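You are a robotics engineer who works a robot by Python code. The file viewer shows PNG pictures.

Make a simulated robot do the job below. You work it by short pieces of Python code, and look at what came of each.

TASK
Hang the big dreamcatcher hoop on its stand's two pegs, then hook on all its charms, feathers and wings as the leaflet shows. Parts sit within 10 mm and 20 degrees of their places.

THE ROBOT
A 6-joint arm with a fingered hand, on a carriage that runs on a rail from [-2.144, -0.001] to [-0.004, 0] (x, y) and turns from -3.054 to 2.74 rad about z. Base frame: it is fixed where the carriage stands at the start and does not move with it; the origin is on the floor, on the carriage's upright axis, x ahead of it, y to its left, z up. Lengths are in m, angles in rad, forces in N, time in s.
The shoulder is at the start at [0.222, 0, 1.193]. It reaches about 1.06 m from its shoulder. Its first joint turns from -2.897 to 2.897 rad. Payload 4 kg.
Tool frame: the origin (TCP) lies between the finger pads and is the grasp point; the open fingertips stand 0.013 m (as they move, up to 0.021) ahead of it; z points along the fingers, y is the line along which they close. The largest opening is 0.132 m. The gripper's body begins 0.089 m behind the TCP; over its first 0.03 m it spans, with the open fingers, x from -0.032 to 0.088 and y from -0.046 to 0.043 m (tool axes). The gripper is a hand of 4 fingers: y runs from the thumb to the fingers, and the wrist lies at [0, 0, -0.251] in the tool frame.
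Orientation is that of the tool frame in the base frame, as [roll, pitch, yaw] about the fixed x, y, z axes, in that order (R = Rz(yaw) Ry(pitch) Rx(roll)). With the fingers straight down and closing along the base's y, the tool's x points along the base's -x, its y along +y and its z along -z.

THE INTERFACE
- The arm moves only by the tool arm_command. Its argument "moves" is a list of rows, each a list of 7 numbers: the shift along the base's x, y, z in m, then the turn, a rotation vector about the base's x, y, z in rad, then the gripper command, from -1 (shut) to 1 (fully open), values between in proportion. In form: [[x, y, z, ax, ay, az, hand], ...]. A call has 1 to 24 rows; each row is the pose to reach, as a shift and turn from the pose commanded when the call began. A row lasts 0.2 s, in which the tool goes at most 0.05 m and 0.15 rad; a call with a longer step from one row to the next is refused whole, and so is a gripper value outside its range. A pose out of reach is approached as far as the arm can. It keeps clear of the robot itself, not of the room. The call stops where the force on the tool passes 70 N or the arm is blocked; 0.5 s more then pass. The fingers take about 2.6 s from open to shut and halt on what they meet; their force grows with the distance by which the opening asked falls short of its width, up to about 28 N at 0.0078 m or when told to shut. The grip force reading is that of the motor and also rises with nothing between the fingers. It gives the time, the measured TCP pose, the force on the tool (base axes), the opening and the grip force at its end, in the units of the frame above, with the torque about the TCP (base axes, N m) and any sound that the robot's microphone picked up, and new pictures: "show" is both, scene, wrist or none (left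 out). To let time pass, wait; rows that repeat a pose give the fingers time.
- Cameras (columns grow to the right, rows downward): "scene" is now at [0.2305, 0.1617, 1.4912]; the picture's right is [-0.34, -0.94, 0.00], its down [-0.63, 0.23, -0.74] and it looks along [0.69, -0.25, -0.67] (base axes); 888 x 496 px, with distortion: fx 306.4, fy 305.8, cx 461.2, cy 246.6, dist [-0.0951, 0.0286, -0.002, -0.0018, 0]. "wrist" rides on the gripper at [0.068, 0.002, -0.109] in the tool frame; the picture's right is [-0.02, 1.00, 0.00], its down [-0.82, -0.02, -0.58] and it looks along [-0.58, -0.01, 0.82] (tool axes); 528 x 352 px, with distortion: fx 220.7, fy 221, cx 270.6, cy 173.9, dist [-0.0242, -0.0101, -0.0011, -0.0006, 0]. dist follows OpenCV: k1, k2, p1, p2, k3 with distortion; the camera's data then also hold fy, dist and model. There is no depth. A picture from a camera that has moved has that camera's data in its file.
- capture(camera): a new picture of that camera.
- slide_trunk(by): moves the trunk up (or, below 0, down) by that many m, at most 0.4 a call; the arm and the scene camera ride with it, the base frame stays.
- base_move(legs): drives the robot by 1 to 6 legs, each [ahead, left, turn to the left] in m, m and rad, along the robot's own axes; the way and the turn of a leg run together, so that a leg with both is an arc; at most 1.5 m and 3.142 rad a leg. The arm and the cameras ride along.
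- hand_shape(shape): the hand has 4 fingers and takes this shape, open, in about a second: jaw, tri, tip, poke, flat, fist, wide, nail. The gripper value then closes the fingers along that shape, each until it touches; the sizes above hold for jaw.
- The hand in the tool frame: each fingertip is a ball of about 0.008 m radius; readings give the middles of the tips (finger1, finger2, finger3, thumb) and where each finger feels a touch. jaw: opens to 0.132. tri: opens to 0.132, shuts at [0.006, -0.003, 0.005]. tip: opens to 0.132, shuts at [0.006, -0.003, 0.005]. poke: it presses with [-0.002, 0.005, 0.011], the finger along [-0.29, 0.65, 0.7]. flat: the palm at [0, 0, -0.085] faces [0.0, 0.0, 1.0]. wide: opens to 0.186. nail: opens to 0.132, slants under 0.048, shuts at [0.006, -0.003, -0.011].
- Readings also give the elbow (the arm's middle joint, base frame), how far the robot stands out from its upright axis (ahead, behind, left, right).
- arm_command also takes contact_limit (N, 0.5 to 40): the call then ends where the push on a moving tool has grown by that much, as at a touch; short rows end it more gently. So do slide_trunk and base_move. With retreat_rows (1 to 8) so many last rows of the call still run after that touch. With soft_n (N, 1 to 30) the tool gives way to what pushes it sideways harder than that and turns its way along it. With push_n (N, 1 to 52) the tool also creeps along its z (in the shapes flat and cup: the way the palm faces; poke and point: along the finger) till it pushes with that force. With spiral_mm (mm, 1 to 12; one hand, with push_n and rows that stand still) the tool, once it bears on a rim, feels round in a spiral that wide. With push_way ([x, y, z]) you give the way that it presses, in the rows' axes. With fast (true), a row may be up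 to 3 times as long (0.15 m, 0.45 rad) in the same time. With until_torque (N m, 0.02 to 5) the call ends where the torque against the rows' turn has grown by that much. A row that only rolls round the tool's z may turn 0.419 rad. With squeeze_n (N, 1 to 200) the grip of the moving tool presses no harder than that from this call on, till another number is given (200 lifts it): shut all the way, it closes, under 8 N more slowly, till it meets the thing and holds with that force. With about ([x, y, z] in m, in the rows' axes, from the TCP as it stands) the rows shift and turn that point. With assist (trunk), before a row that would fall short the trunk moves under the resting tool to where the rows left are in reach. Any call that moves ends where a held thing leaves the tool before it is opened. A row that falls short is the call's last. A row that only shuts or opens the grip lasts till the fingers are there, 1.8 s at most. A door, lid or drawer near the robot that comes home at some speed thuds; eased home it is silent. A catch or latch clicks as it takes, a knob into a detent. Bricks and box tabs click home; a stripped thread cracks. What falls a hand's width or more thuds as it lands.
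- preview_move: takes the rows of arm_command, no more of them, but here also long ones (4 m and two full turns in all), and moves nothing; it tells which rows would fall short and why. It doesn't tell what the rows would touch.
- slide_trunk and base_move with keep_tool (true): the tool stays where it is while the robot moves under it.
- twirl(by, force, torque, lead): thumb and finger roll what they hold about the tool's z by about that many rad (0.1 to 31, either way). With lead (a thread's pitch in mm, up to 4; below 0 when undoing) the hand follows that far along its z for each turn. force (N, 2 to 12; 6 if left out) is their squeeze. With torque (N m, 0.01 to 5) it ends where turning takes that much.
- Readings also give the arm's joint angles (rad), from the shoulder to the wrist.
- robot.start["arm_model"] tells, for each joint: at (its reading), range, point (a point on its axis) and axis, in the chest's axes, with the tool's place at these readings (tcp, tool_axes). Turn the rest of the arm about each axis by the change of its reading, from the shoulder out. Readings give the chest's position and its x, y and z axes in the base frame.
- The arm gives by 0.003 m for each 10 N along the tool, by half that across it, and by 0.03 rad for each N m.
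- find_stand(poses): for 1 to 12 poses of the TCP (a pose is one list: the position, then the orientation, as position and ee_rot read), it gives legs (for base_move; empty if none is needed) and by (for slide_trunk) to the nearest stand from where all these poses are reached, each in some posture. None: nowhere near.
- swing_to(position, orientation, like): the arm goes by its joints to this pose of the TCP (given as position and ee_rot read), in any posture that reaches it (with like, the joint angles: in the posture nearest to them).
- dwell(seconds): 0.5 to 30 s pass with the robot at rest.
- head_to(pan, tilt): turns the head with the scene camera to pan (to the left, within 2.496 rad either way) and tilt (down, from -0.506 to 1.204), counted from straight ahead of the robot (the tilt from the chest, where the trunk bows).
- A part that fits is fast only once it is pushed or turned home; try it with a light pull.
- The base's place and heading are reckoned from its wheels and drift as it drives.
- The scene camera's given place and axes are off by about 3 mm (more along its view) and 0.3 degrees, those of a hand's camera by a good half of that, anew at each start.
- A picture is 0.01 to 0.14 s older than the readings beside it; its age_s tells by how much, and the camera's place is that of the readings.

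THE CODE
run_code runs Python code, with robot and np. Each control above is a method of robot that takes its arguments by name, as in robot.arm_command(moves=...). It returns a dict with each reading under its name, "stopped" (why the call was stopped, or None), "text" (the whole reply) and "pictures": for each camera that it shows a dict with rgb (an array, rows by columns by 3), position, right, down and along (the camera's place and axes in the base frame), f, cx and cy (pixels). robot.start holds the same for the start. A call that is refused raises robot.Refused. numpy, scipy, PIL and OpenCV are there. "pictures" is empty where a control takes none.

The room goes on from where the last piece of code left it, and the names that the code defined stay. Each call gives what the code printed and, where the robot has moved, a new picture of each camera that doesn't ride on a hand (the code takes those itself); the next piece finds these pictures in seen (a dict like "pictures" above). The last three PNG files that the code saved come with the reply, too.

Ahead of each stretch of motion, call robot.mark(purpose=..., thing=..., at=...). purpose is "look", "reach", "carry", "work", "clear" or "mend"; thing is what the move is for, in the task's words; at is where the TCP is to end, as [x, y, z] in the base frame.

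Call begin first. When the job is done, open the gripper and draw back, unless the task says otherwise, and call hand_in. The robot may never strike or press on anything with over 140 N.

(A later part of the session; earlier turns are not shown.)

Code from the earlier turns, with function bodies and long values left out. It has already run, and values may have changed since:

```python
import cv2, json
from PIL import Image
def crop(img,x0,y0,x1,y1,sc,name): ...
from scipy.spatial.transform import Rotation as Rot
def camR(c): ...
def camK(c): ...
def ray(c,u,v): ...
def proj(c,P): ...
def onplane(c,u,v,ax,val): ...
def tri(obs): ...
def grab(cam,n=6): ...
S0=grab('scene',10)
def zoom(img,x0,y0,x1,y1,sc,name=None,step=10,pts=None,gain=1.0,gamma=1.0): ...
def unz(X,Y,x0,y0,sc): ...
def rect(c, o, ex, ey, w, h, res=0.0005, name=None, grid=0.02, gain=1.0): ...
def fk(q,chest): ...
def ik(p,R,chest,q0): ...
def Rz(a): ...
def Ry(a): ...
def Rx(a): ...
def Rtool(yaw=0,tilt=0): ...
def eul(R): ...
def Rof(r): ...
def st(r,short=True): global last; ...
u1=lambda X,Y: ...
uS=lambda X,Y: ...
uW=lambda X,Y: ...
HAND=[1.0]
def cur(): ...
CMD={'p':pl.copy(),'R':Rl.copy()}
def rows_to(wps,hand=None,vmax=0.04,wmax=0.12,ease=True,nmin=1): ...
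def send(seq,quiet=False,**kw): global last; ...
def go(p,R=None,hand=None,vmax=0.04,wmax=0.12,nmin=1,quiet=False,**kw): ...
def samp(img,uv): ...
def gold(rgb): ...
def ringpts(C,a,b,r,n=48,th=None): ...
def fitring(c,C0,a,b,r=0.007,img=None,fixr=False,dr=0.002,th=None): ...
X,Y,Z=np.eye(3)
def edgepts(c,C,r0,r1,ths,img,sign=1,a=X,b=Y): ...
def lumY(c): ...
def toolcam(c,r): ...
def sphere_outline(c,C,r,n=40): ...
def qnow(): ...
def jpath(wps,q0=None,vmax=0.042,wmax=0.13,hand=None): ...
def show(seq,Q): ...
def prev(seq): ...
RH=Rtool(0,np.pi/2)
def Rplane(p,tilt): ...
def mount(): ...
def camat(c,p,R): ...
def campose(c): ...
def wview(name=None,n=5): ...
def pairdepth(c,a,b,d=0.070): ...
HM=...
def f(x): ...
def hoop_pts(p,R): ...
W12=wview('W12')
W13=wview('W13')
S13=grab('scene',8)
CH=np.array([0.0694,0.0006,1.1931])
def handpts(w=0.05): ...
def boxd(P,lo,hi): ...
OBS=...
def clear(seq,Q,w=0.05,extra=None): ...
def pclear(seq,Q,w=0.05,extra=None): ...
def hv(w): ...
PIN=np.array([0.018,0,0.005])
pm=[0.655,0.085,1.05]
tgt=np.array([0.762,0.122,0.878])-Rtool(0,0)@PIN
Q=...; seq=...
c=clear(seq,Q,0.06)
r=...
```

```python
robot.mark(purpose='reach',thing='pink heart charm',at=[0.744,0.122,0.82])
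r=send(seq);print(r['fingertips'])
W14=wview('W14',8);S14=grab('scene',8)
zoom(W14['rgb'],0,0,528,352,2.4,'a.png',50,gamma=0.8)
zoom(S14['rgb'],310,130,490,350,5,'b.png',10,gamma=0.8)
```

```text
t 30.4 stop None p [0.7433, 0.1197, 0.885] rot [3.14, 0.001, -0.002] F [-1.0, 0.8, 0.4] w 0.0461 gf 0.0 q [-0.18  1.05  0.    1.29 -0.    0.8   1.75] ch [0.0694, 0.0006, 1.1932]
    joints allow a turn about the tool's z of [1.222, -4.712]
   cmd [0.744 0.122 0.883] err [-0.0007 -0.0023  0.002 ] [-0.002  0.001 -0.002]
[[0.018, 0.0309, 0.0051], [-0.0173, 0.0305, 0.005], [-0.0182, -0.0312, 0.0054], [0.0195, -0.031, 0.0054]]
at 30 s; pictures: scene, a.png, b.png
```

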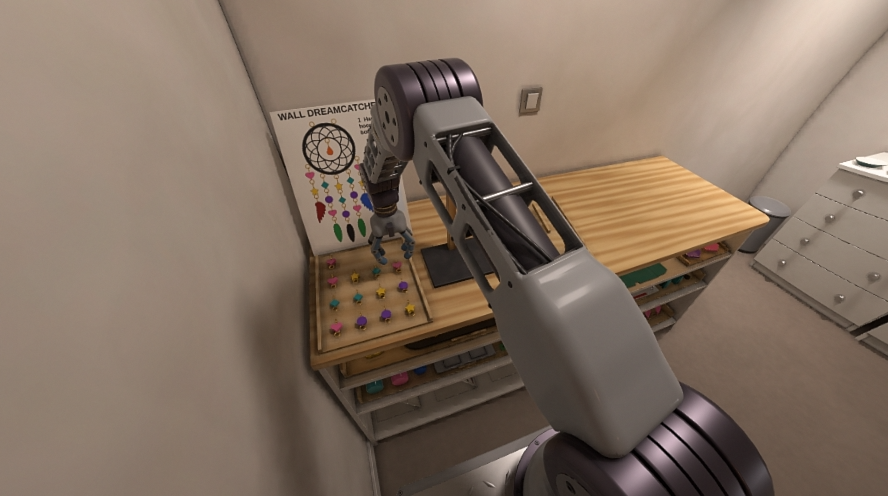

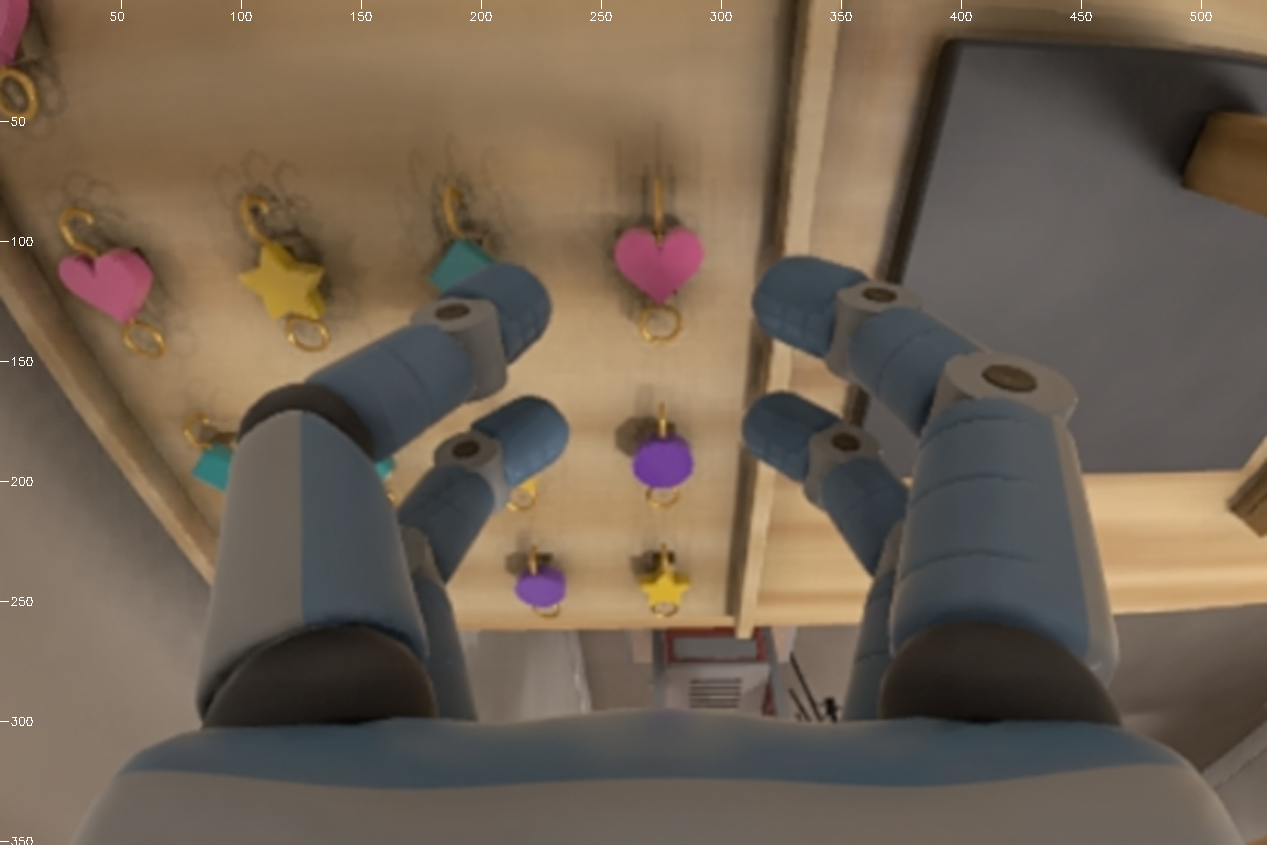

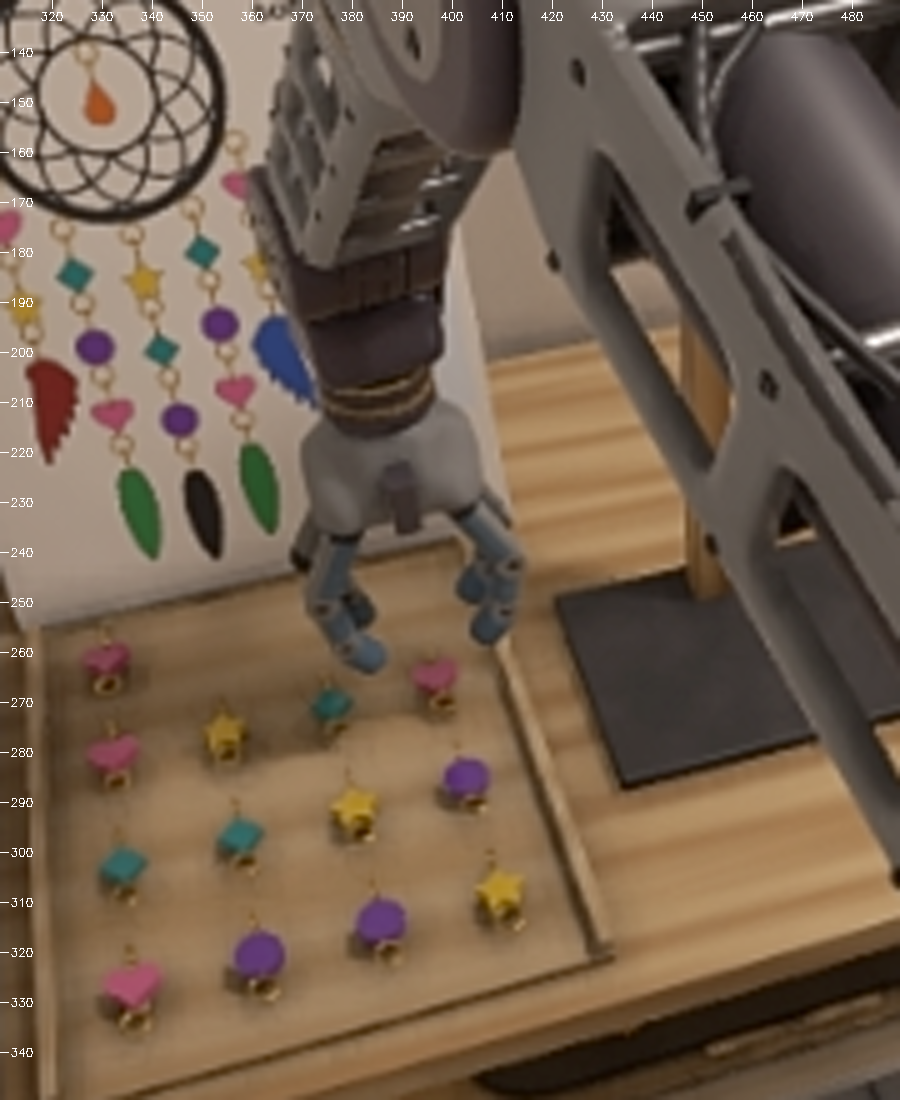

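```python
W14['rgb']=grab('wrist',20)['rgb']
zoom(W14['rgb'],15,70,145,155,10,'a.png',10,gain=1.4,gamma=0.9)
zoom(W14['rgb'],245,60,305,265,6,'b.png',10,gain=1.4,gamma=0.9)
zoom(S0['rgb'],320,285,440,400,9,'c.png',10,gain=1.3,gamma=0.9)
print(W14['p_cam'],W14['p_read'],W14['p_cmd'])
```

```text
[0.7437 0.1212 0.8833] [0.7433 0.1197 0.885 ] [0.744 0.122 0.883]
at 30 s; pictures: a.png, b.png, c.png
```

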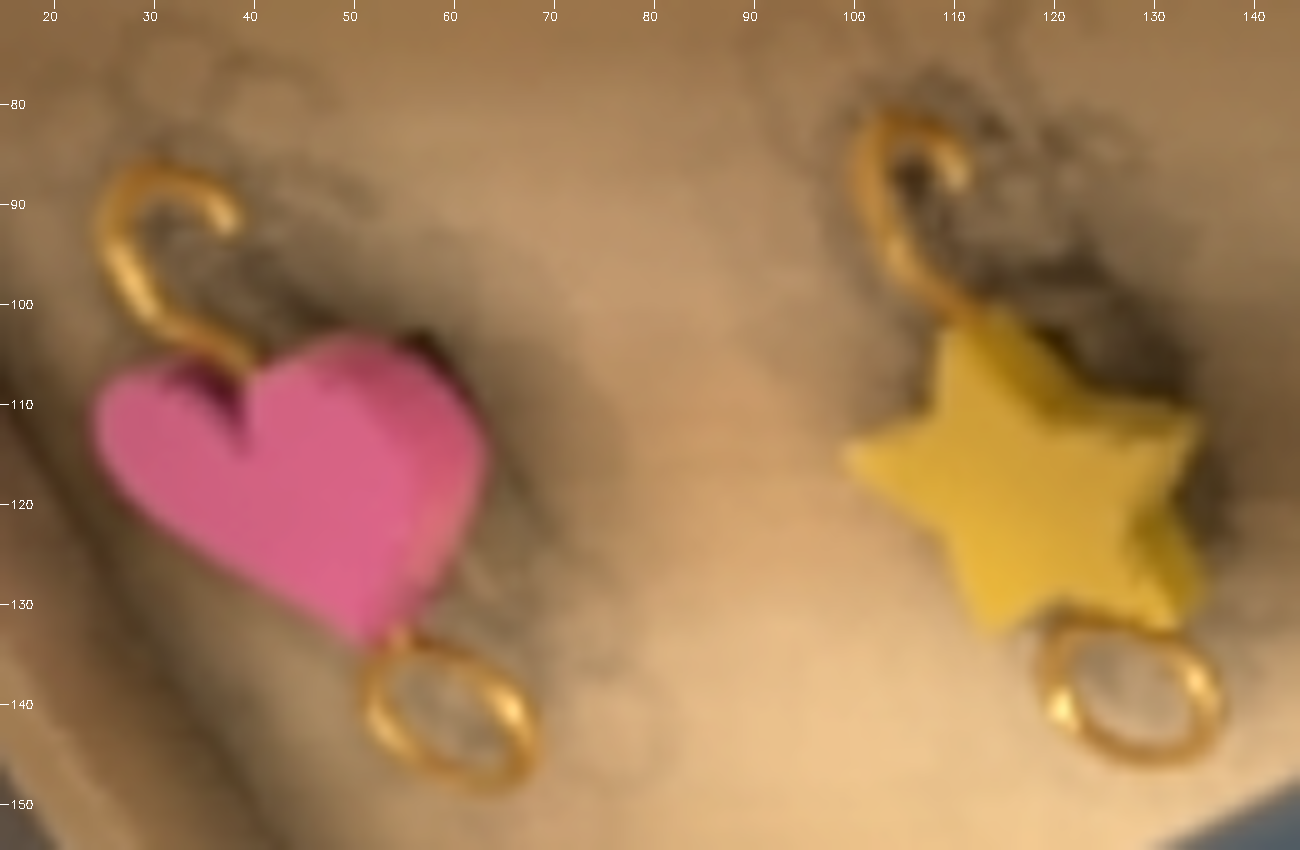

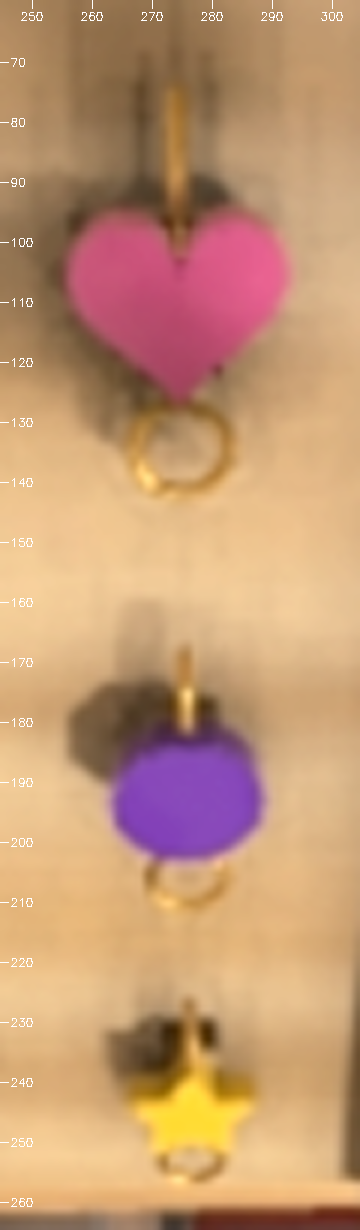

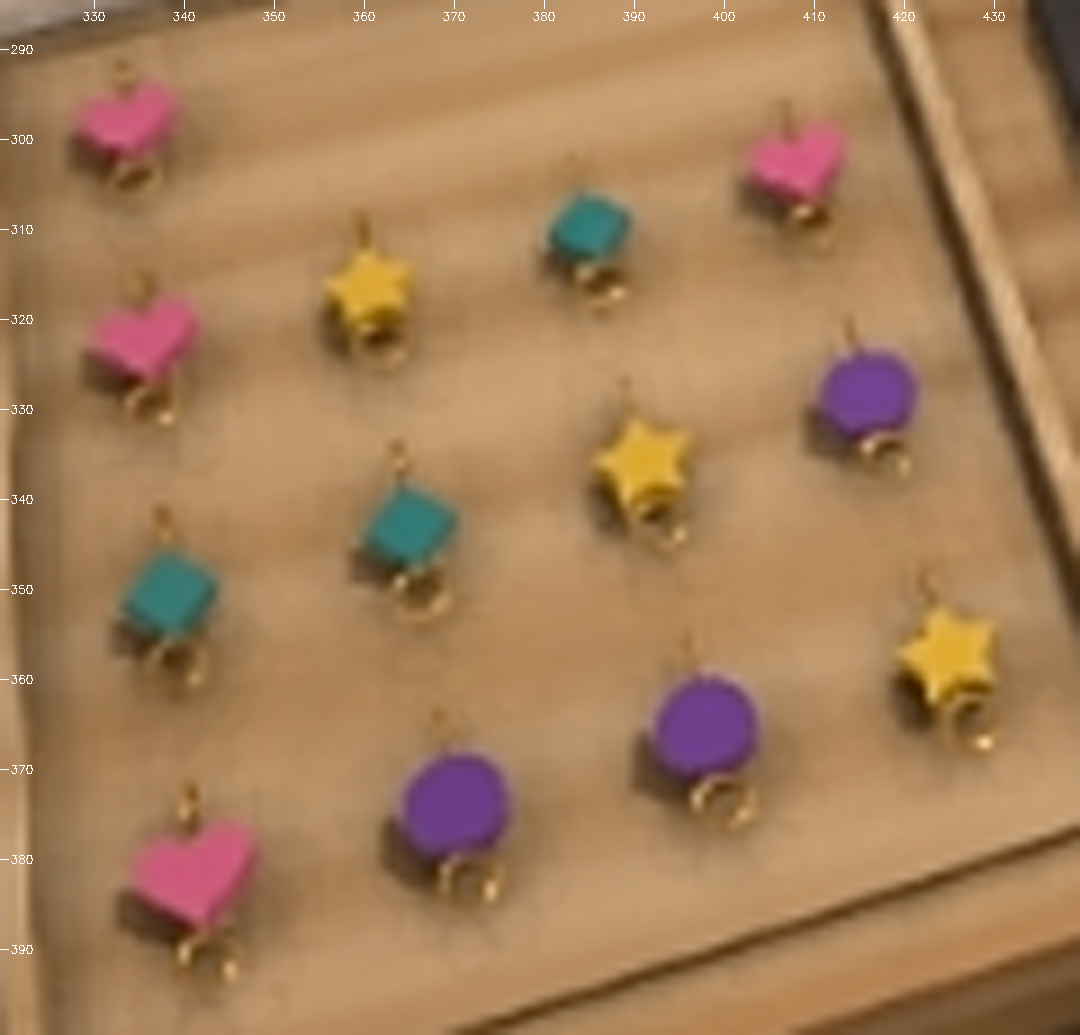

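```python
def colmask(rgb,kind):
    f=rgb.astype(np.float32)+1;r,g,b=f[...,0],f[...,1],f[...,2]
    if kind=='pink': return np.clip((b/g-0.95)/0.3,0,1)*np.clip((r/g-1.3)/0.3,0,1)*np.clip((r/b-1.1)/0.2,0,1)
    if kind=='purple': return np.clip((b/g-1.1)/0.6,0,1)*np.clip((b/r-0.9)/0.3,0,1)
    if kind=='teal': return np.clip((g/r-1.0)/0.6,0,1)*np.clip((g/b-0.85)/0.1,0,1)
    if kind=='yellow': return np.clip((g/b-1.9)/1.0,0,1)
# eyes (mid-plane) seen by the wrist camera and charm faces in the scene camera
ez={}
for z in(0.812,0.816,0.82,0.824):
    a=onplane(W14,59.8,140.7,2,z);b=onplane(W14,127.7,138.3,2,z);c=onplane(W14,275,134.3,2,z);d=onplane(W14,276,204.8,2,z);e=onplane(W14,276.5,252,2,z)
    uS2=lambda X,Y:unz(X,Y,320,285,9)
    h1=onplane(S0,*uS2(148,338),2,z+0.003);h2=onplane(S0,*uS2(796,162),2,z+0.003);s1=onplane(S0,*uS2(950,655),2,z+0.003);s2=onplane(S0,*uS2(370,287),2,z+0.003);c1=onplane(S0,*uS2(868,391),2,z+0.003)
    print(z,'wrist',a,b,c,d,e,'dy',(a-c)[1].round(4),'dx',(b-e)[0].round(4),'| scene dy',(h1-h2)[1].round(4),'dx',(s2-s1)[0].round(4),h2)
print(fitring(W14,onplane(W14,275,134.3,2,0.818),X,Y,r=0.0064))
```

```text
0.812 wrist [0.7267 0.3177 0.812 ] [0.7267 0.2508 0.812 ] [0.7267 0.1167 0.812 ] [0.6413 0.1168 0.812 ] [0.5547 0.1171 0.812 ] dy 0.201 dx 0.1721 | scene dy 0.1934 dx 0.1694 [0.7626 0.1241 0.815 ]
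0.816 wrist [0.7286 0.3133 0.816 ] [0.7286 0.2479 0.816 ] [0.7286 0.1167 0.816 ] [0.645  0.1169 0.816 ] [0.5603 0.1172 0.816 ] dy 0.1965 dx 0.1683 | scene dy 0.1923 dx 0.1684 [0.7594 0.1243 0.819 ]
0.82 wrist [0.7304 0.3089 0.82  ] [0.7305 0.245  0.82  ] [0.7305 0.1168 0.82  ] [0.6488 0.1169 0.82  ] [0.566  0.1172 0.82  ] dy 0.1921 dx 0.1645 | scene dy 0.1912 dx 0.1674 [0.7563 0.1245 0.823 ]
0.824 wrist [0.7323 0.3045 0.824 ] [0.7323 0.2421 0.824 ] [0.7323 0.1168 0.824 ] [0.6525 0.1169 0.824 ] [0.5717 0.1172 0.824 ] dy 0.1877 dx 0.1607 | scene dy 0.19 dx 0.1664 [0.7531 0.1247 0.827 ]
(array([0.729, 0.117, 0.818]), np.float64(0.006617804553738634), np.float64(10.382486343383789))
at 30 s; pictures: none, as the robot has not moved
```

```python
zm=0.819
eh=onplane(W14,59.8,140.7,2,zm);es=onplane(W14,127.7,138.3,2,zm);print(eh,es)
def rect2(c,o,ex,ey,w,h,res,gain=1.3):
    im=rect(c,o,ex,ey,w,h,res,None,None,gain).copy()
    for k in np.arange(0,w,0.005): cv2.line(im,(int(k/res),0),(int(k/res),10 if round(k*1000)%10==0 else 5),(255,255,255),1)
    for k in np.arange(0,h,0.005): cv2.line(im,(0,int(k/res)),(10 if round(k*1000)%10==0 else 5,int(k/res)),(255,255,255),1)
    return im
a=rect2(W14,eh+[0.055,0,0.02],-Z,-X,0.04,0.07,0.00008);b=rect2(W14,es+[0.055,0,0.02],-Z,-X,0.04,0.07,0.00008)
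Image.fromarray(np.hstack([a,b])).save('a.png')
e0=onplane(W14,275,134.3,2,zm)
ims=[rect2(W14,e+[0.055,0.02,0.004],-Y,-X,0.04,0.07,0.0001) for e in(eh,es,e0)]
Image.fromarray(np.hstack(ims)).save('b.png')
```

```text
[0.73  0.31  0.819] [0.73   0.2457 0.819 ]
at 30 s; pictures: a.png, b.png
```

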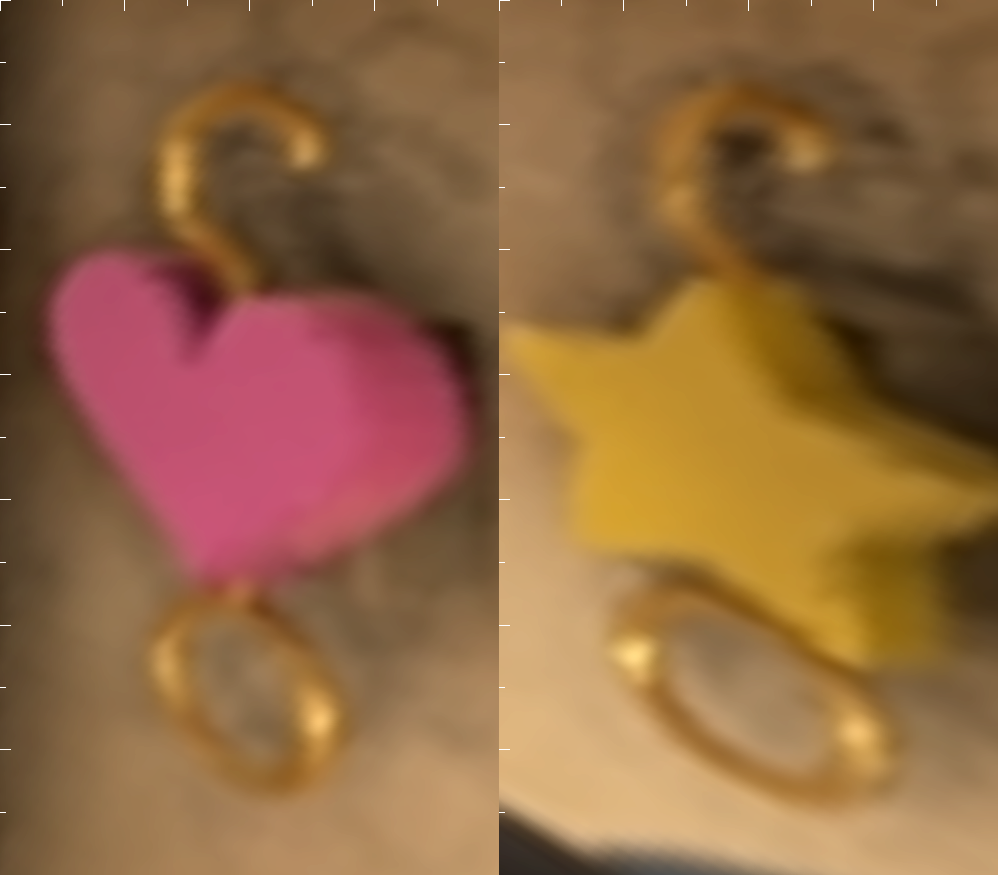

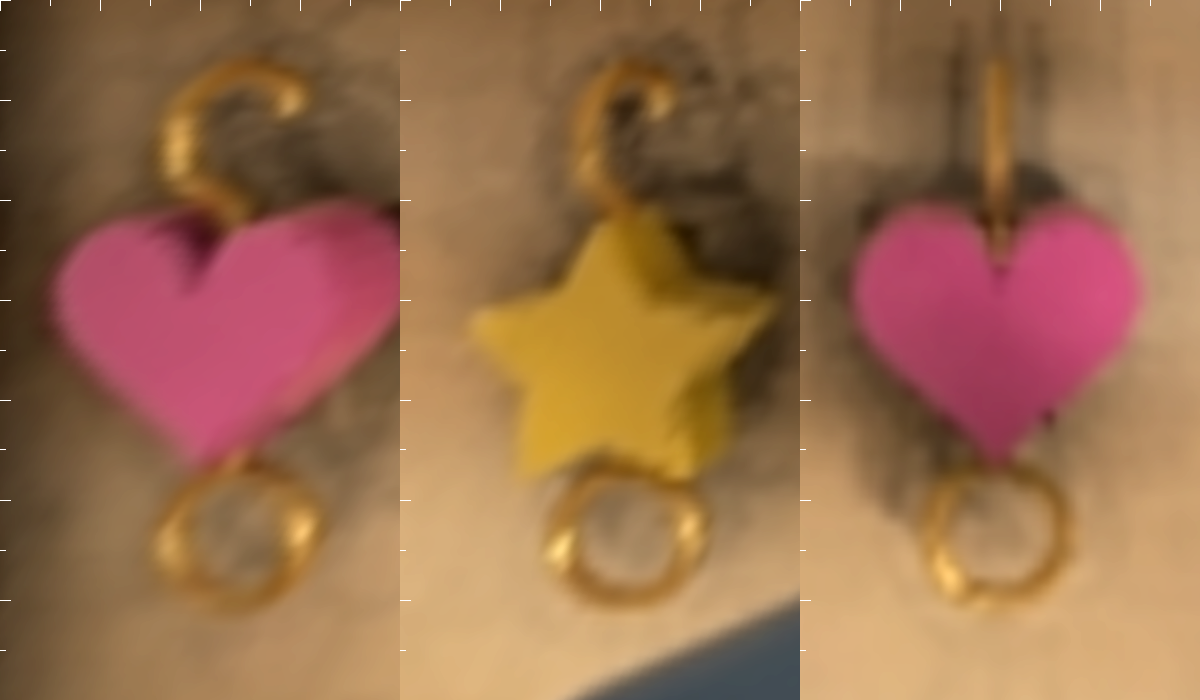

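```python
print('rail',[onplane(W14,u,v,2,z).round(4) for z in(0.81,0.82) for u,v in[(336,30),(347,30)]])
RD=Rtool(0,0)
pin=np.array([e0[0]+0.0255,e0[1]+0.0005,0.842])
r=go(pin-RD@PIN,RD,hv(0.039),vmax=0.02)
print(r['fingertips'])
W15=wview('W15',10)
print(W15['p_cam'],W15['p_read'],W15['p_cmd'])
C1,r1,_=fitring(W14,e0,X,Y,r=0.0065);C2,r2,_=fitring(W15,e0,X,Y,r=0.0065);print(C1,r1,C2,r2)
print(tri([(W14,*proj(W14,C1)[0]),(W15,*proj(W15,C2)[0])]))
zoom(W15['rgb'],0,0,528,352,2.4,'a.png',50,gamma=0.8)
```

```text
rail [array([0.8046, 0.0725, 0.81  ]), array([0.8045, 0.0647, 0.81  ]), array([0.8049, 0.075 , 0.82  ]), array([0.8049, 0.0677, 0.82  ])]
t 31.5 stop None p [0.7382, 0.118, 0.8479] rot [3.14, 0.001, -0.002] F [0.3, -0.2, -0.7] w 0.0378 gf 0.1 q [-0.18  1.1   0.    1.3  -0.    0.74  1.75] ch [0.0693, 0.0006, 1.1932]
    joints allow a turn about the tool's z of [1.222, -4.712]
   cmd [0.7375 0.1173 0.847 ] err [0.0007 0.0007 0.0009] [-0.002  0.001 -0.002]
[[0.0183, 0.0264, 0.0053], [-0.0177, 0.027, 0.0056], [-0.0181, -0.0265, 0.005], [0.0195, -0.0274, 0.0054]]
[0.7388 0.1173 0.8473] [0.7382 0.118  0.8479] [0.7375 0.1173 0.847 ]
[0.7294 0.117  0.819 ] 0.006583674305098392 [0.7303 0.117  0.819 ] 0.006665400230419788
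(array([0.7248, 0.117 , 0.8092]), [array([-0.13, -0.03]), array([0.16, 0.03])])
at 31 s; pictures: scene, a.png
```

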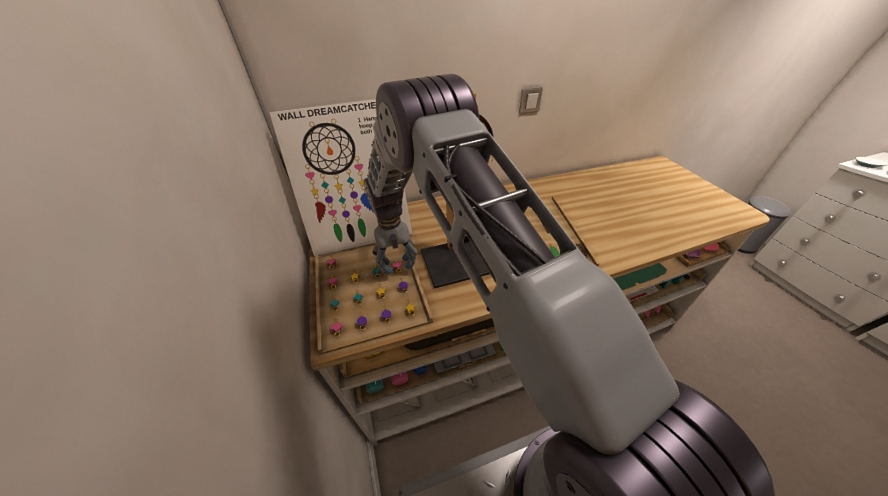

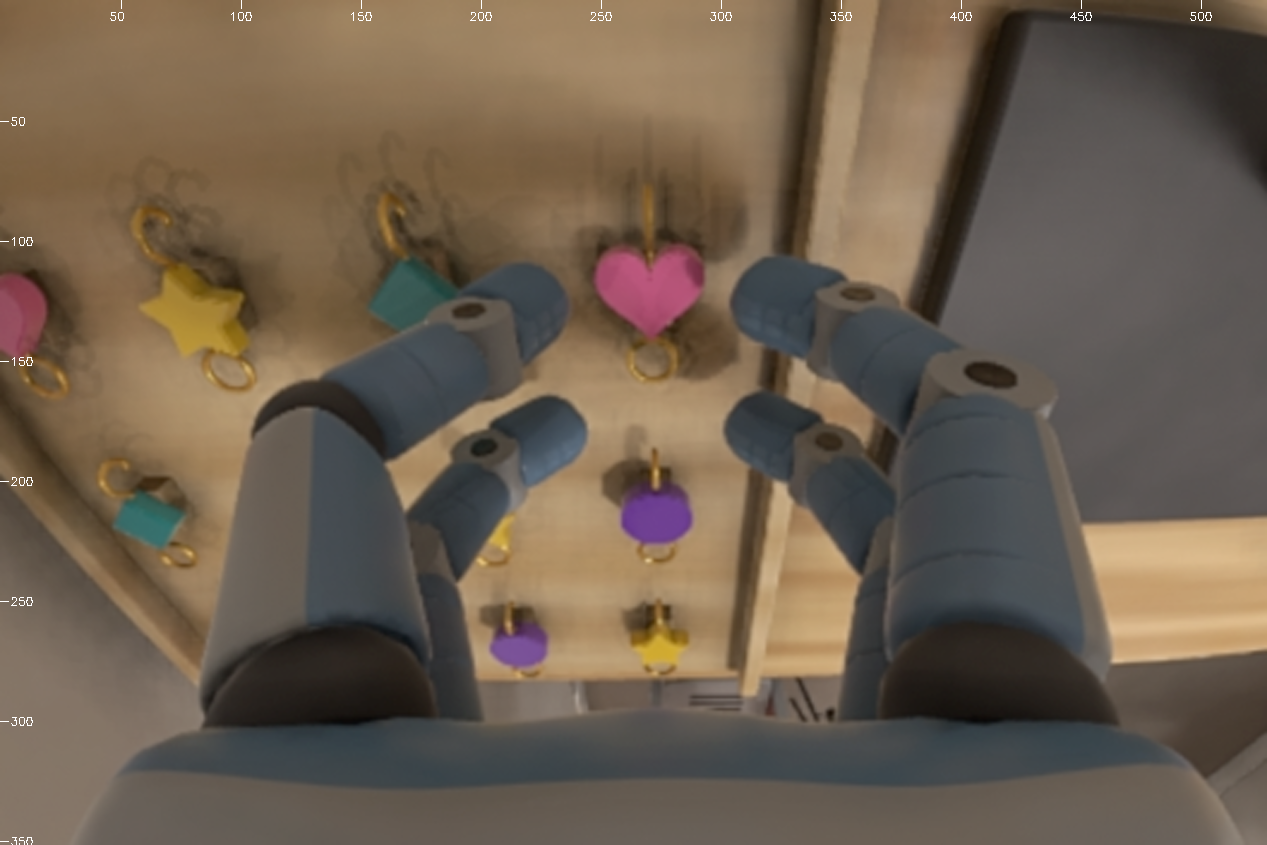

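```python
pts={}
for nm,P in{'h':e0,'s':es,'hf':eh,'c':e0-[0.083,0,0]}.items():
    pts[nm]=[proj(c,fitring(c,P,X,Y,r=0.0065,fixr=True)[0])[0] for c in(W14,W15)]
print(pts)
for mode in('avg','cmd'):
  cs_=[c if mode=='avg' else camat(c,c['p_cmd'],c['R']) for c in(W14,W15)]
  for z in(0.815,0.819,0.823):
    o=[]
    for a,b in(('h','s'),('h','hf'),('h','c')):
        o.append([round(1000*np.linalg.norm(onplane(c,*pts[a][i],2,z)-onplane(c,*pts[b][i],2,z)),1) for i,c in enumerate(cs_)])
    print(mode,z,np.array(o).tolist())
```

```text
{'h': [array([274.7098, 134.8896]), array([271.3719, 149.9044])], 's': [array([127.6533, 138.8196]), array([ 94.9135, 154.3777])], 'hf': [array([ 59.4713, 141.2552]), array([ 17.764 , 156.9275])], 'c': [array([276.9219, 207.5829]), array([273.9911, 231.2774])]}
avg 0.815 [[131.9, 132.6], [198.0, 199.0], [87.7, 89.1]]
avg 0.819 [[128.9, 128.8], [193.6, 193.4], [85.7, 86.6]]
avg 0.823 [[126.0, 125.1], [189.2, 187.8], [83.8, 84.1]]
cmd 0.815 [[131.0, 132.1], [196.7, 198.2], [87.1, 88.8]]
cmd 0.819 [[128.0, 128.3], [192.3, 192.6], [85.1, 86.2]]
cmd 0.823 [[125.1, 124.6], [187.8, 186.9], [83.2, 83.7]]
at 31 s; pictures: none, as the robot has not moved
```

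```python
zm=0.8195
pin=np.array([0.7302+0.0257-0.0005,0.1170,zm])
p1=pin-RD@PIN
seq=rows_to([(p1,RD)],vmax=0.012)
r=send(seq)
W16=wview('W16',4)
r=send([(p1,RD,hv(0.0255))],squeeze_n=10)
print(r['fingertips'])
W17=wview('W17',4)
Image.fromarray(np.vstack([zoom(W16['rgb'],170,60,370,230,4,None,20,gamma=0.7),zoom(W17['rgb'],170,60,370,230,4,None,20,gamma=0.7)])).save('a.png')
```

```text
t 32.3 stop None p [0.7374, 0.1178, 0.8258] rot [3.138, 0.0, -0.002] F [0.1, 1.4, 1.7] w 0.0379 gf 0.0 q [-0.18  1.14  0.    1.29 -0.    0.71  1.75] ch [0.0692, 0.0006, 1.1932]
    touch [[0.0187, 0.0394, 0.0035], [-0.0181, 0.039, 0.0028], None, None]
    joints allow a turn about the tool's z of [1.222, -4.712]
   cmd [0.7374 0.117  0.8245] err [0.     0.0008 0.0013] [-0.004  0.    -0.002]
t 33.4 stop None p [0.738, 0.1166, 0.8253] rot [3.14, 0.0, -0.002] F [0.1, 1.0, -0.3] w 0.0254 gf 5.8 q [-0.18  1.14  0.    1.29 -0.    0.71  1.75] ch [0.0694, 0.0006, 1.1931]
    mean force [-0.02, 0.41, 0.63]
    touch [[0.0175, 0.0141, 0.0047], None, None, [0.0181, -0.0138, 0.0049]]
    joints allow a turn about the tool's z of [1.222, -4.712]
   cmd [0.7374 0.117  0.8245] err [ 0.0006 -0.0004  0.0008] [-0.002  0.    -0.002]
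[[0.0176, 0.0205, 0.0049], [-0.0183, 0.015, 0.0021], [-0.0179, -0.0124, 0.0031], [0.0191, -0.0193, 0.0049]]
at 33 s; pictures: scene, a.png
```

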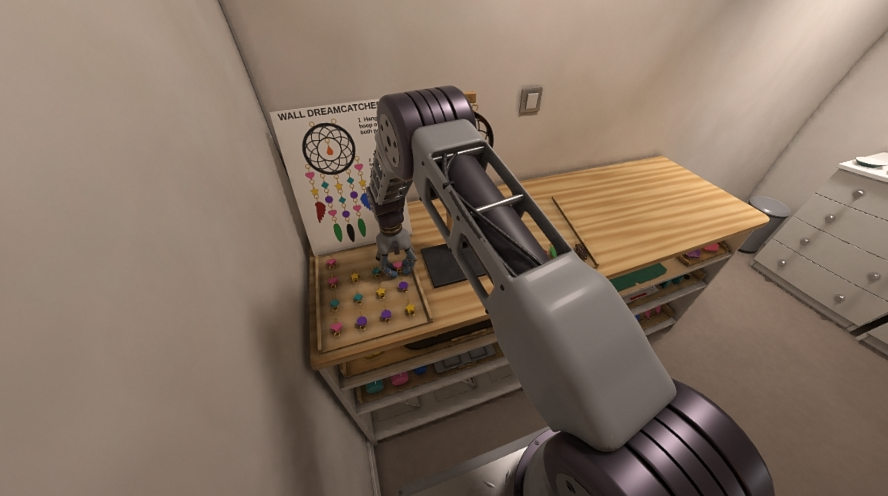

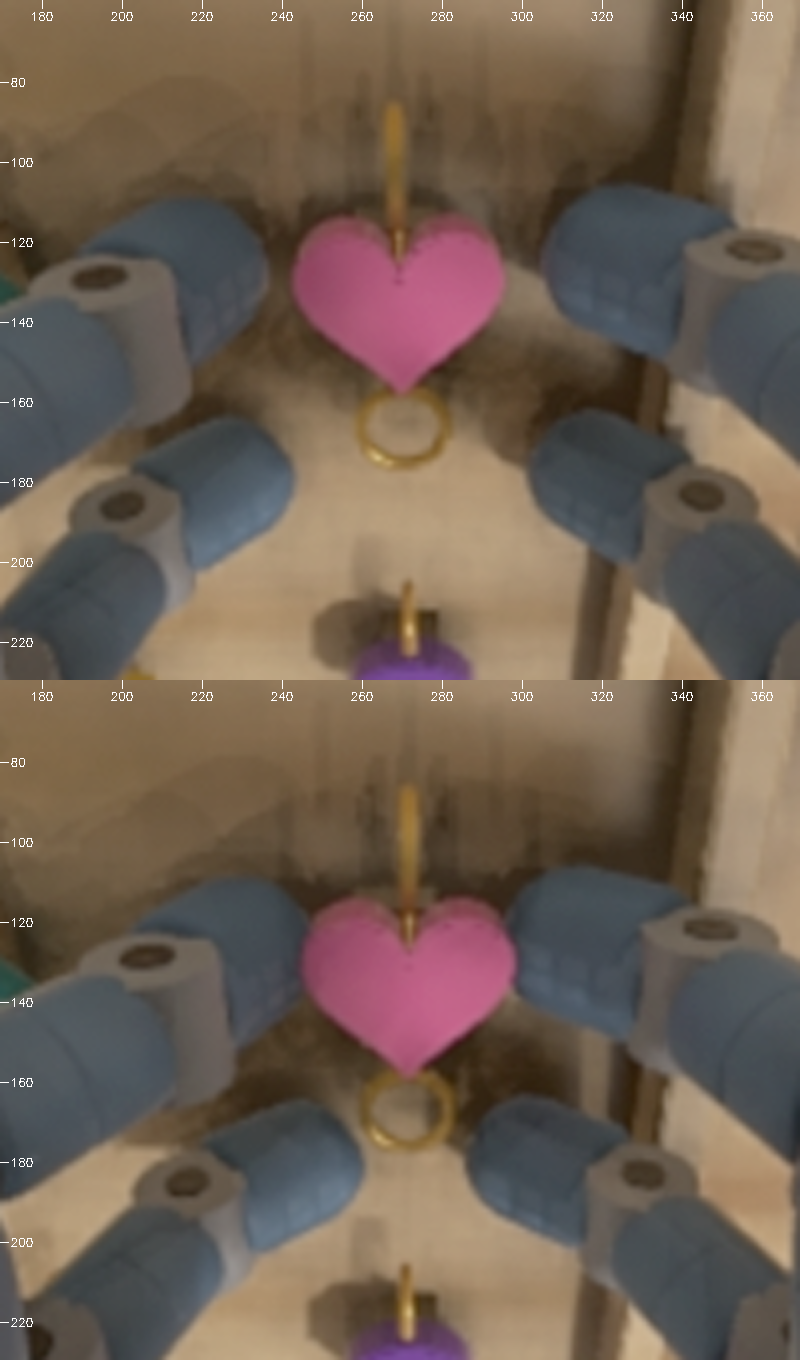

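```python
TW=camat(W17,np.zeros(3),np.eye(3))
print('joints',onplane(TW,347,122,0,0.026),onplane(TW,206,129,0,0.0275),onplane(TW,330,183,0,-0.010),onplane(TW,216,185,0,-0.010))
HC=np.array([0.715,-0.0675,1.1905])
# hoop pose from the picture taken after letting go
for k in('c','e1','e5','e2','e4'):
    P=HC+[0,HM[k][1],HM[k][0]]
    print(k,P,fitring(W13,P,Y,Z,r=0.0064,img=-W13['rgb'][...,2].astype(np.float32),dr=0.0018,th=None if k in('c','e1','e5') else np.linspace(np.pi*0.9,2.1*np.pi,30)))
def fingers(hw,lo=None):
    P=[];lo=hw-0.006 if lo is None else lo
    for sx,h in((1,hw),(-1,lo)):
        for sy in(-1,1):
            a=np.array([0.018*sx,h*sy,0.005]);b=np.array([0.018*sx,(h+0.0135)*sy,-0.011]);c=np.array([0.018*sx,(0.5*h+0.034)*sy,-0.046])
            P+=list(np.linspace(a,b,7))+list(np.linspace(b,c,6))
    return np.array(P)
def rimclear(p,R,hw,lo=None):
    P=fingers(hw,lo)@R.T+p-HC;r=np.hypot(P[:,1],P[:,2])
    d=np.hypot(np.maximum(np.maximum(r-0.085,0.036-r),0),np.maximum(np.abs(P[:,0])-0.005,0))-0.0085
    e=min(np.hypot(np.maximum(np.hypot(P[:,1]-HM[k][1],P[:,2]-HM[k][0])-0.0075,0),P[:,0]).min()-0.0085 for k in('e1','e2','e3','e4','e5'))
    return round(d.min()*1000,1),round(e*1000,1)
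Ht=np.array([0.018-0.0257+0.045,0,0.0055]);e1=HC+[0,0.0826,-0.044]
for ph in(0,10,15,20,25,30,35):
    R=Rx(np.radians(ph))@RH
    print(ph,'insert',rimclear(e1-R@Ht,R,0.0205),'rest',rimclear(e1-[0,0,0.0065]-R@Ht,R,0.0205),'open',rimclear(e1-[0,0,0.0065]-R@Ht,R,0.026,0.026))
```

```text
joints [ 0.026   0.0382 -0.0066] [ 0.0275 -0.0288 -0.0147] [-0.01    0.0341 -0.0085] [-0.01   -0.0317 -0.0083]
c [ 0.715  -0.0675  1.2191] (array([ 0.715 , -0.0704,  1.2194]), np.float64(0.006398707771337128), np.float64(11.831999778747559))
e1 [0.715  0.0151 1.1465] (array([0.715 , 0.0126, 1.1478]), np.float64(0.006498959735860015), np.float64(52.085121154785156))
e5 [ 0.715  -0.1501  1.1465] (array([ 0.715 , -0.1493,  1.1462]), np.float64(0.0065466261866827975), np.float64(39.7160758972168))
e2 [ 0.715  -0.0235  1.1078] (array([ 0.715 , -0.025 ,  1.1102]), np.float64(0.006501146636021194), np.float64(34.99679183959961))
e4 [ 0.715  -0.1115  1.1078] (array([ 0.715 , -0.1109,  1.1089]), np.float64(0.00645489477619994), np.float64(27.5201416015625))
0 insert (np.float64(-7.5), np.float64(8.7)) rest (np.float64(-3.1), np.float64(4.2)) open (np.float64(-6.2), np.float64(1.1))
10 insert (np.float64(-2.5), np.float64(7.7)) rest (np.float64(2.0), np.float64(4.5)) open (np.float64(-0.3), np.float64(0.5))
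15 insert (np.float64(0.0), np.float64(7.9)) rest (np.float64(4.7), np.float64(5.4)) open (np.float64(2.7), np.float64(1.2))
20 insert (np.float64(2.7), np.float64(8.5)) rest (np.float64(7.5), np.float64(6.7)) open (np.float64(5.9), np.float64(2.6))
25 insert (np.float64(5.4), np.float64(9.7)) rest (np.float64(10.2), np.float64(8.4)) open (np.float64(9.0), np.float64(4.3))
30 insert (np.float64(8.1), np.float64(11.3)) rest (np.float64(12.8), np.float64(10.4)) open (np.float64(12.0), np.float64(6.5))
35 insert (np.float64(10.7), np.float64(12.2)) rest (np.float64(15.4), np.float64(12.7)) open (np.float64(14.9), np.float64(9.1))
at 33 s; pictures: none, as the robot has not moved
```

```python
def carry_path(Hgoal,Rg,Ht,side):
    p0=CMD['p'].copy();R0=CMD['R'].copy();pg=Hgoal-Rg@Ht
    up=p0+[0,0,0.03]
    wps=[(up,R0,None)]
    xm=min(0.645,p0[0]+0.02);ym=(p0[1]*0.55+pg[1]*0.45)
    if p0[0]>0.68: ym=p0[1]*0.8+pg[1]*0.2
    zm_=max(0.90,0.45*p0[2]+0.55*pg[2])
    pm=np.array([xm,ym,zm_]);az=np.arctan2(pm[1]-CH[1],pm[0]-CH[0])
    wps.append((pm,Rtool(az,0.75),[-az,0.7,0,2.1,0,-0.3,1.57]))
    wps.append((pg,Rg,[-np.arctan2(pg[1],0.38),0.7,0,2.3,0,-1.4,1.57]))
    return jpath(wps)
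Rg=Rx(np.radians(22))@RH
e1=np.array([0.716,0.0135,1.147])
seq,Q=carry_path(e1-[0.025,0,0],Rg,Ht,1);show(seq,Q);pclear(seq,Q,0.025,np.array([[0.04,0,0.006,0.006]]));print(prev(seq))
```

```text
[0.737 0.117 0.841] z [-0. -0. -1.] y [ 0. -1.  0.] -0.61 [-0.17  1.11  1.3   0.    0.74  1.74]
[0.737 0.117 0.878] z [ 0.03  0.01 -1.  ] y [ 0.01 -1.   -0.01] -0.61 [-0.17  1.03  1.36  0.    0.71  1.74]
[0.723 0.114 0.904] z [ 0.14  0.02 -0.99] y [ 0.04 -1.   -0.02] -0.61 [-0.17  0.91  1.55 -0.    0.54  1.71]
[0.704 0.111 0.918] z [ 0.24  0.04 -0.97] y [ 0.07 -1.   -0.02] -0.61 [-0.17  0.83  1.72 -0.    0.36  1.67]
[0.685 0.107 0.929] z [ 0.33  0.06 -0.94] y [ 0.1  -0.99 -0.02] -0.61 [-0.17  0.76  1.87 -0.    0.17  1.64]
[0.666 0.104 0.941] z [ 0.43  0.07 -0.9 ] y [ 0.13 -0.99 -0.02] -0.61 [-0.17  0.7   2.01 -0.   -0.01  1.62]
[0.649 0.101 0.955] z [ 0.52  0.09 -0.85] y [ 0.15 -0.99 -0.01] -0.61 [-0.17  0.65  2.14 -0.   -0.2   1.59]
[0.641 0.099 0.972] z [ 0.62  0.11 -0.78] y [ 0.17 -0.99 -0.  ] -0.61 [-0.17  0.61  2.24 -0.   -0.38  1.57]
[0.651 0.1   0.991] z [ 0.71  0.12 -0.7 ] y [ 0.17 -0.99 -0.  ] -0.61 [-0.17  0.61  2.28  0.   -0.54  1.57]
[0.663 0.099 1.011] z [ 0.79  0.13 -0.6 ] y [ 0.15 -0.99 -0.01] -0.61 [-0.16  0.61  2.3   0.   -0.69  1.58]
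[0.673 0.095 1.033] z [ 0.86  0.13 -0.5 ] y [ 0.13 -0.99 -0.03] -0.61 [-0.16  0.61  2.32  0.01 -0.84  1.61]
[0.681 0.087 1.055] z [ 0.91  0.12 -0.39] y [ 0.1  -0.99 -0.07] -0.61 [-0.15  0.61  2.34  0.02 -0.98  1.64]
[0.686 0.077 1.076] z [ 0.95  0.1  -0.29] y [ 0.07 -0.99 -0.12] -0.61 [-0.13  0.63  2.36  0.03 -1.11  1.69]
[0.688 0.064 1.093] z [ 0.98  0.08 -0.19] y [ 0.04 -0.98 -0.19] -0.61 [-0.12  0.64  2.37  0.04 -1.25  1.76]
[0.688 0.05  1.106] z [ 0.99  0.05 -0.1 ] y [ 0.02 -0.97 -0.26] -0.61 [-0.1   0.67  2.38  0.05 -1.37  1.83]
[0.687 0.035 1.112] z [ 1.    0.02 -0.03] y [ 0.   -0.94 -0.34] -0.61 [-0.08  0.7   2.38  0.07 -1.48  1.91]
[0.685 0.027 1.112] z [ 1.  0. -0.] y [ 0.   -0.93 -0.37] -0.61 [-0.07  0.72  2.38  0.07 -1.53  1.95]
   dream [11, 11, 11, 22, 23, 37, 50, 56, 51, 44, 35, 26, 14, 3, 2, 6, 8]
   table [-3, 33, 57, 69, 79, 89, 102, 118, 135, 155, 175, 196, 216, 232, 239, 232, 226]
every row is in reach
fingertips at the last pose, as now bent (base frame): [[0.691, 0.002, 1.122], [0.689, 0.021, 1.091], [0.689, 0.046, 1.101], [0.691, 0.039, 1.138]]
at 33 s; pictures: scene
```

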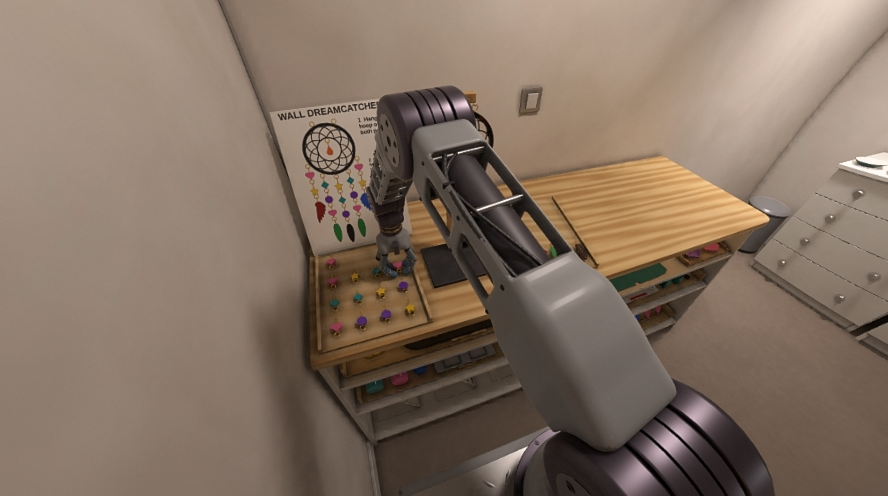

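```python
def carry_path(Hgoal,Rg,Ht,lift=0.03):
    p0=CMD['p'].copy();R0=CMD['R'].copy();pg=Hgoal-Rg@Ht
    wps=[(p0+[0,0,lift],R0,None)]
    xm=min(0.635,p0[0]+0.02);ym=(p0[1]*0.55+pg[1]*0.45)
    if p0[0]>0.68: ym=p0[1]*0.75+pg[1]*0.25
    zm_=max(0.90,0.45*p0[2]+0.55*pg[2])
    pm=np.array([xm,ym,zm_]);az=np.arctan2(pm[1]-CH[1],pm[0]-CH[0])
    wps.append((pm,Rtool(az,0.75),[-az,0.7,0,2.1,0,-0.3,1.57]))
    pp=pg+np.array([-0.028,0.2*(ym-pg[1]),0.12*(zm_-pg[2])])
    Rp=Rot.from_rotvec(0.13*Rot.from_matrix(Rtool(az,0.75)@Rg.T).as_rotvec()).as_matrix()@Rg
    g=[-np.arctan2(pg[1],0.38),0.7,0,2.3,0,-1.4,1.57]
    wps+=[(pp,Rp,g),(pg,Rg,g)]
    return jpath(wps)
seq,Q=carry_path(e1-[0.025,0,0],Rg,Ht);pclear(seq,Q,0.025,np.array([[0.04,0,0.006,0.006]]));print(prev(seq))
robot.mark(purpose='carry',thing='pink heart charm',at=(e1-[0,0,0.0065]-Rg@Ht).tolist())
r=send(seq);print(r['fingertips'])
W18=wview('W18',8);S18=grab('scene',8)
zoom(W18['rgb'],0,0,528,352,2.4,'a.png',50,gamma=0.8)
zoom(W18['rgb'],220,40,320,190,8,'b.png',10,gamma=0.8)
```

```text
dream [11, 11, 10, 22, 22, 35, 50, 58, 56, 50, 43, 37, 32, 31, 32, 20, 8]
   table [-3, 33, 58, 71, 81, 91, 103, 117, 132, 149, 166, 183, 200, 216, 227, 230, 226]
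every row is in reach
fingertips at the last pose, as now bent (base frame): [[0.691, 0.002, 1.122], [0.689, 0.021, 1.091], [0.689, 0.046, 1.101], [0.691, 0.039, 1.138]]
t 37.3 stop None p [0.6844, 0.0268, 1.1123] rot [-1.581, -1.188, -1.558] F [0.2, 1.1, 0.2] w 0.0252 gf 0.7 q [-0.07  0.72  0.    2.38  0.07 -1.52  1.95] ch [0.0693, 0.0006, 1.1932]
    touch [[0.0176, 0.0152, 0.0056], None, None, [0.0184, -0.0146, 0.0058]]
    joints allow a turn about the tool's z of [1.047, -4.887]
   cmd [0.6855 0.0275 1.1124] err [-0.0011 -0.0007 -0.0001] [-0.001  0.004  0.003]
[[0.0177, 0.0221, 0.0047], [-0.0184, 0.0198, 0.0047], [-0.0185, -0.019, 0.0055], [0.0186, -0.0212, 0.0067]]
at 37 s; pictures: scene, a.png, b.png
```

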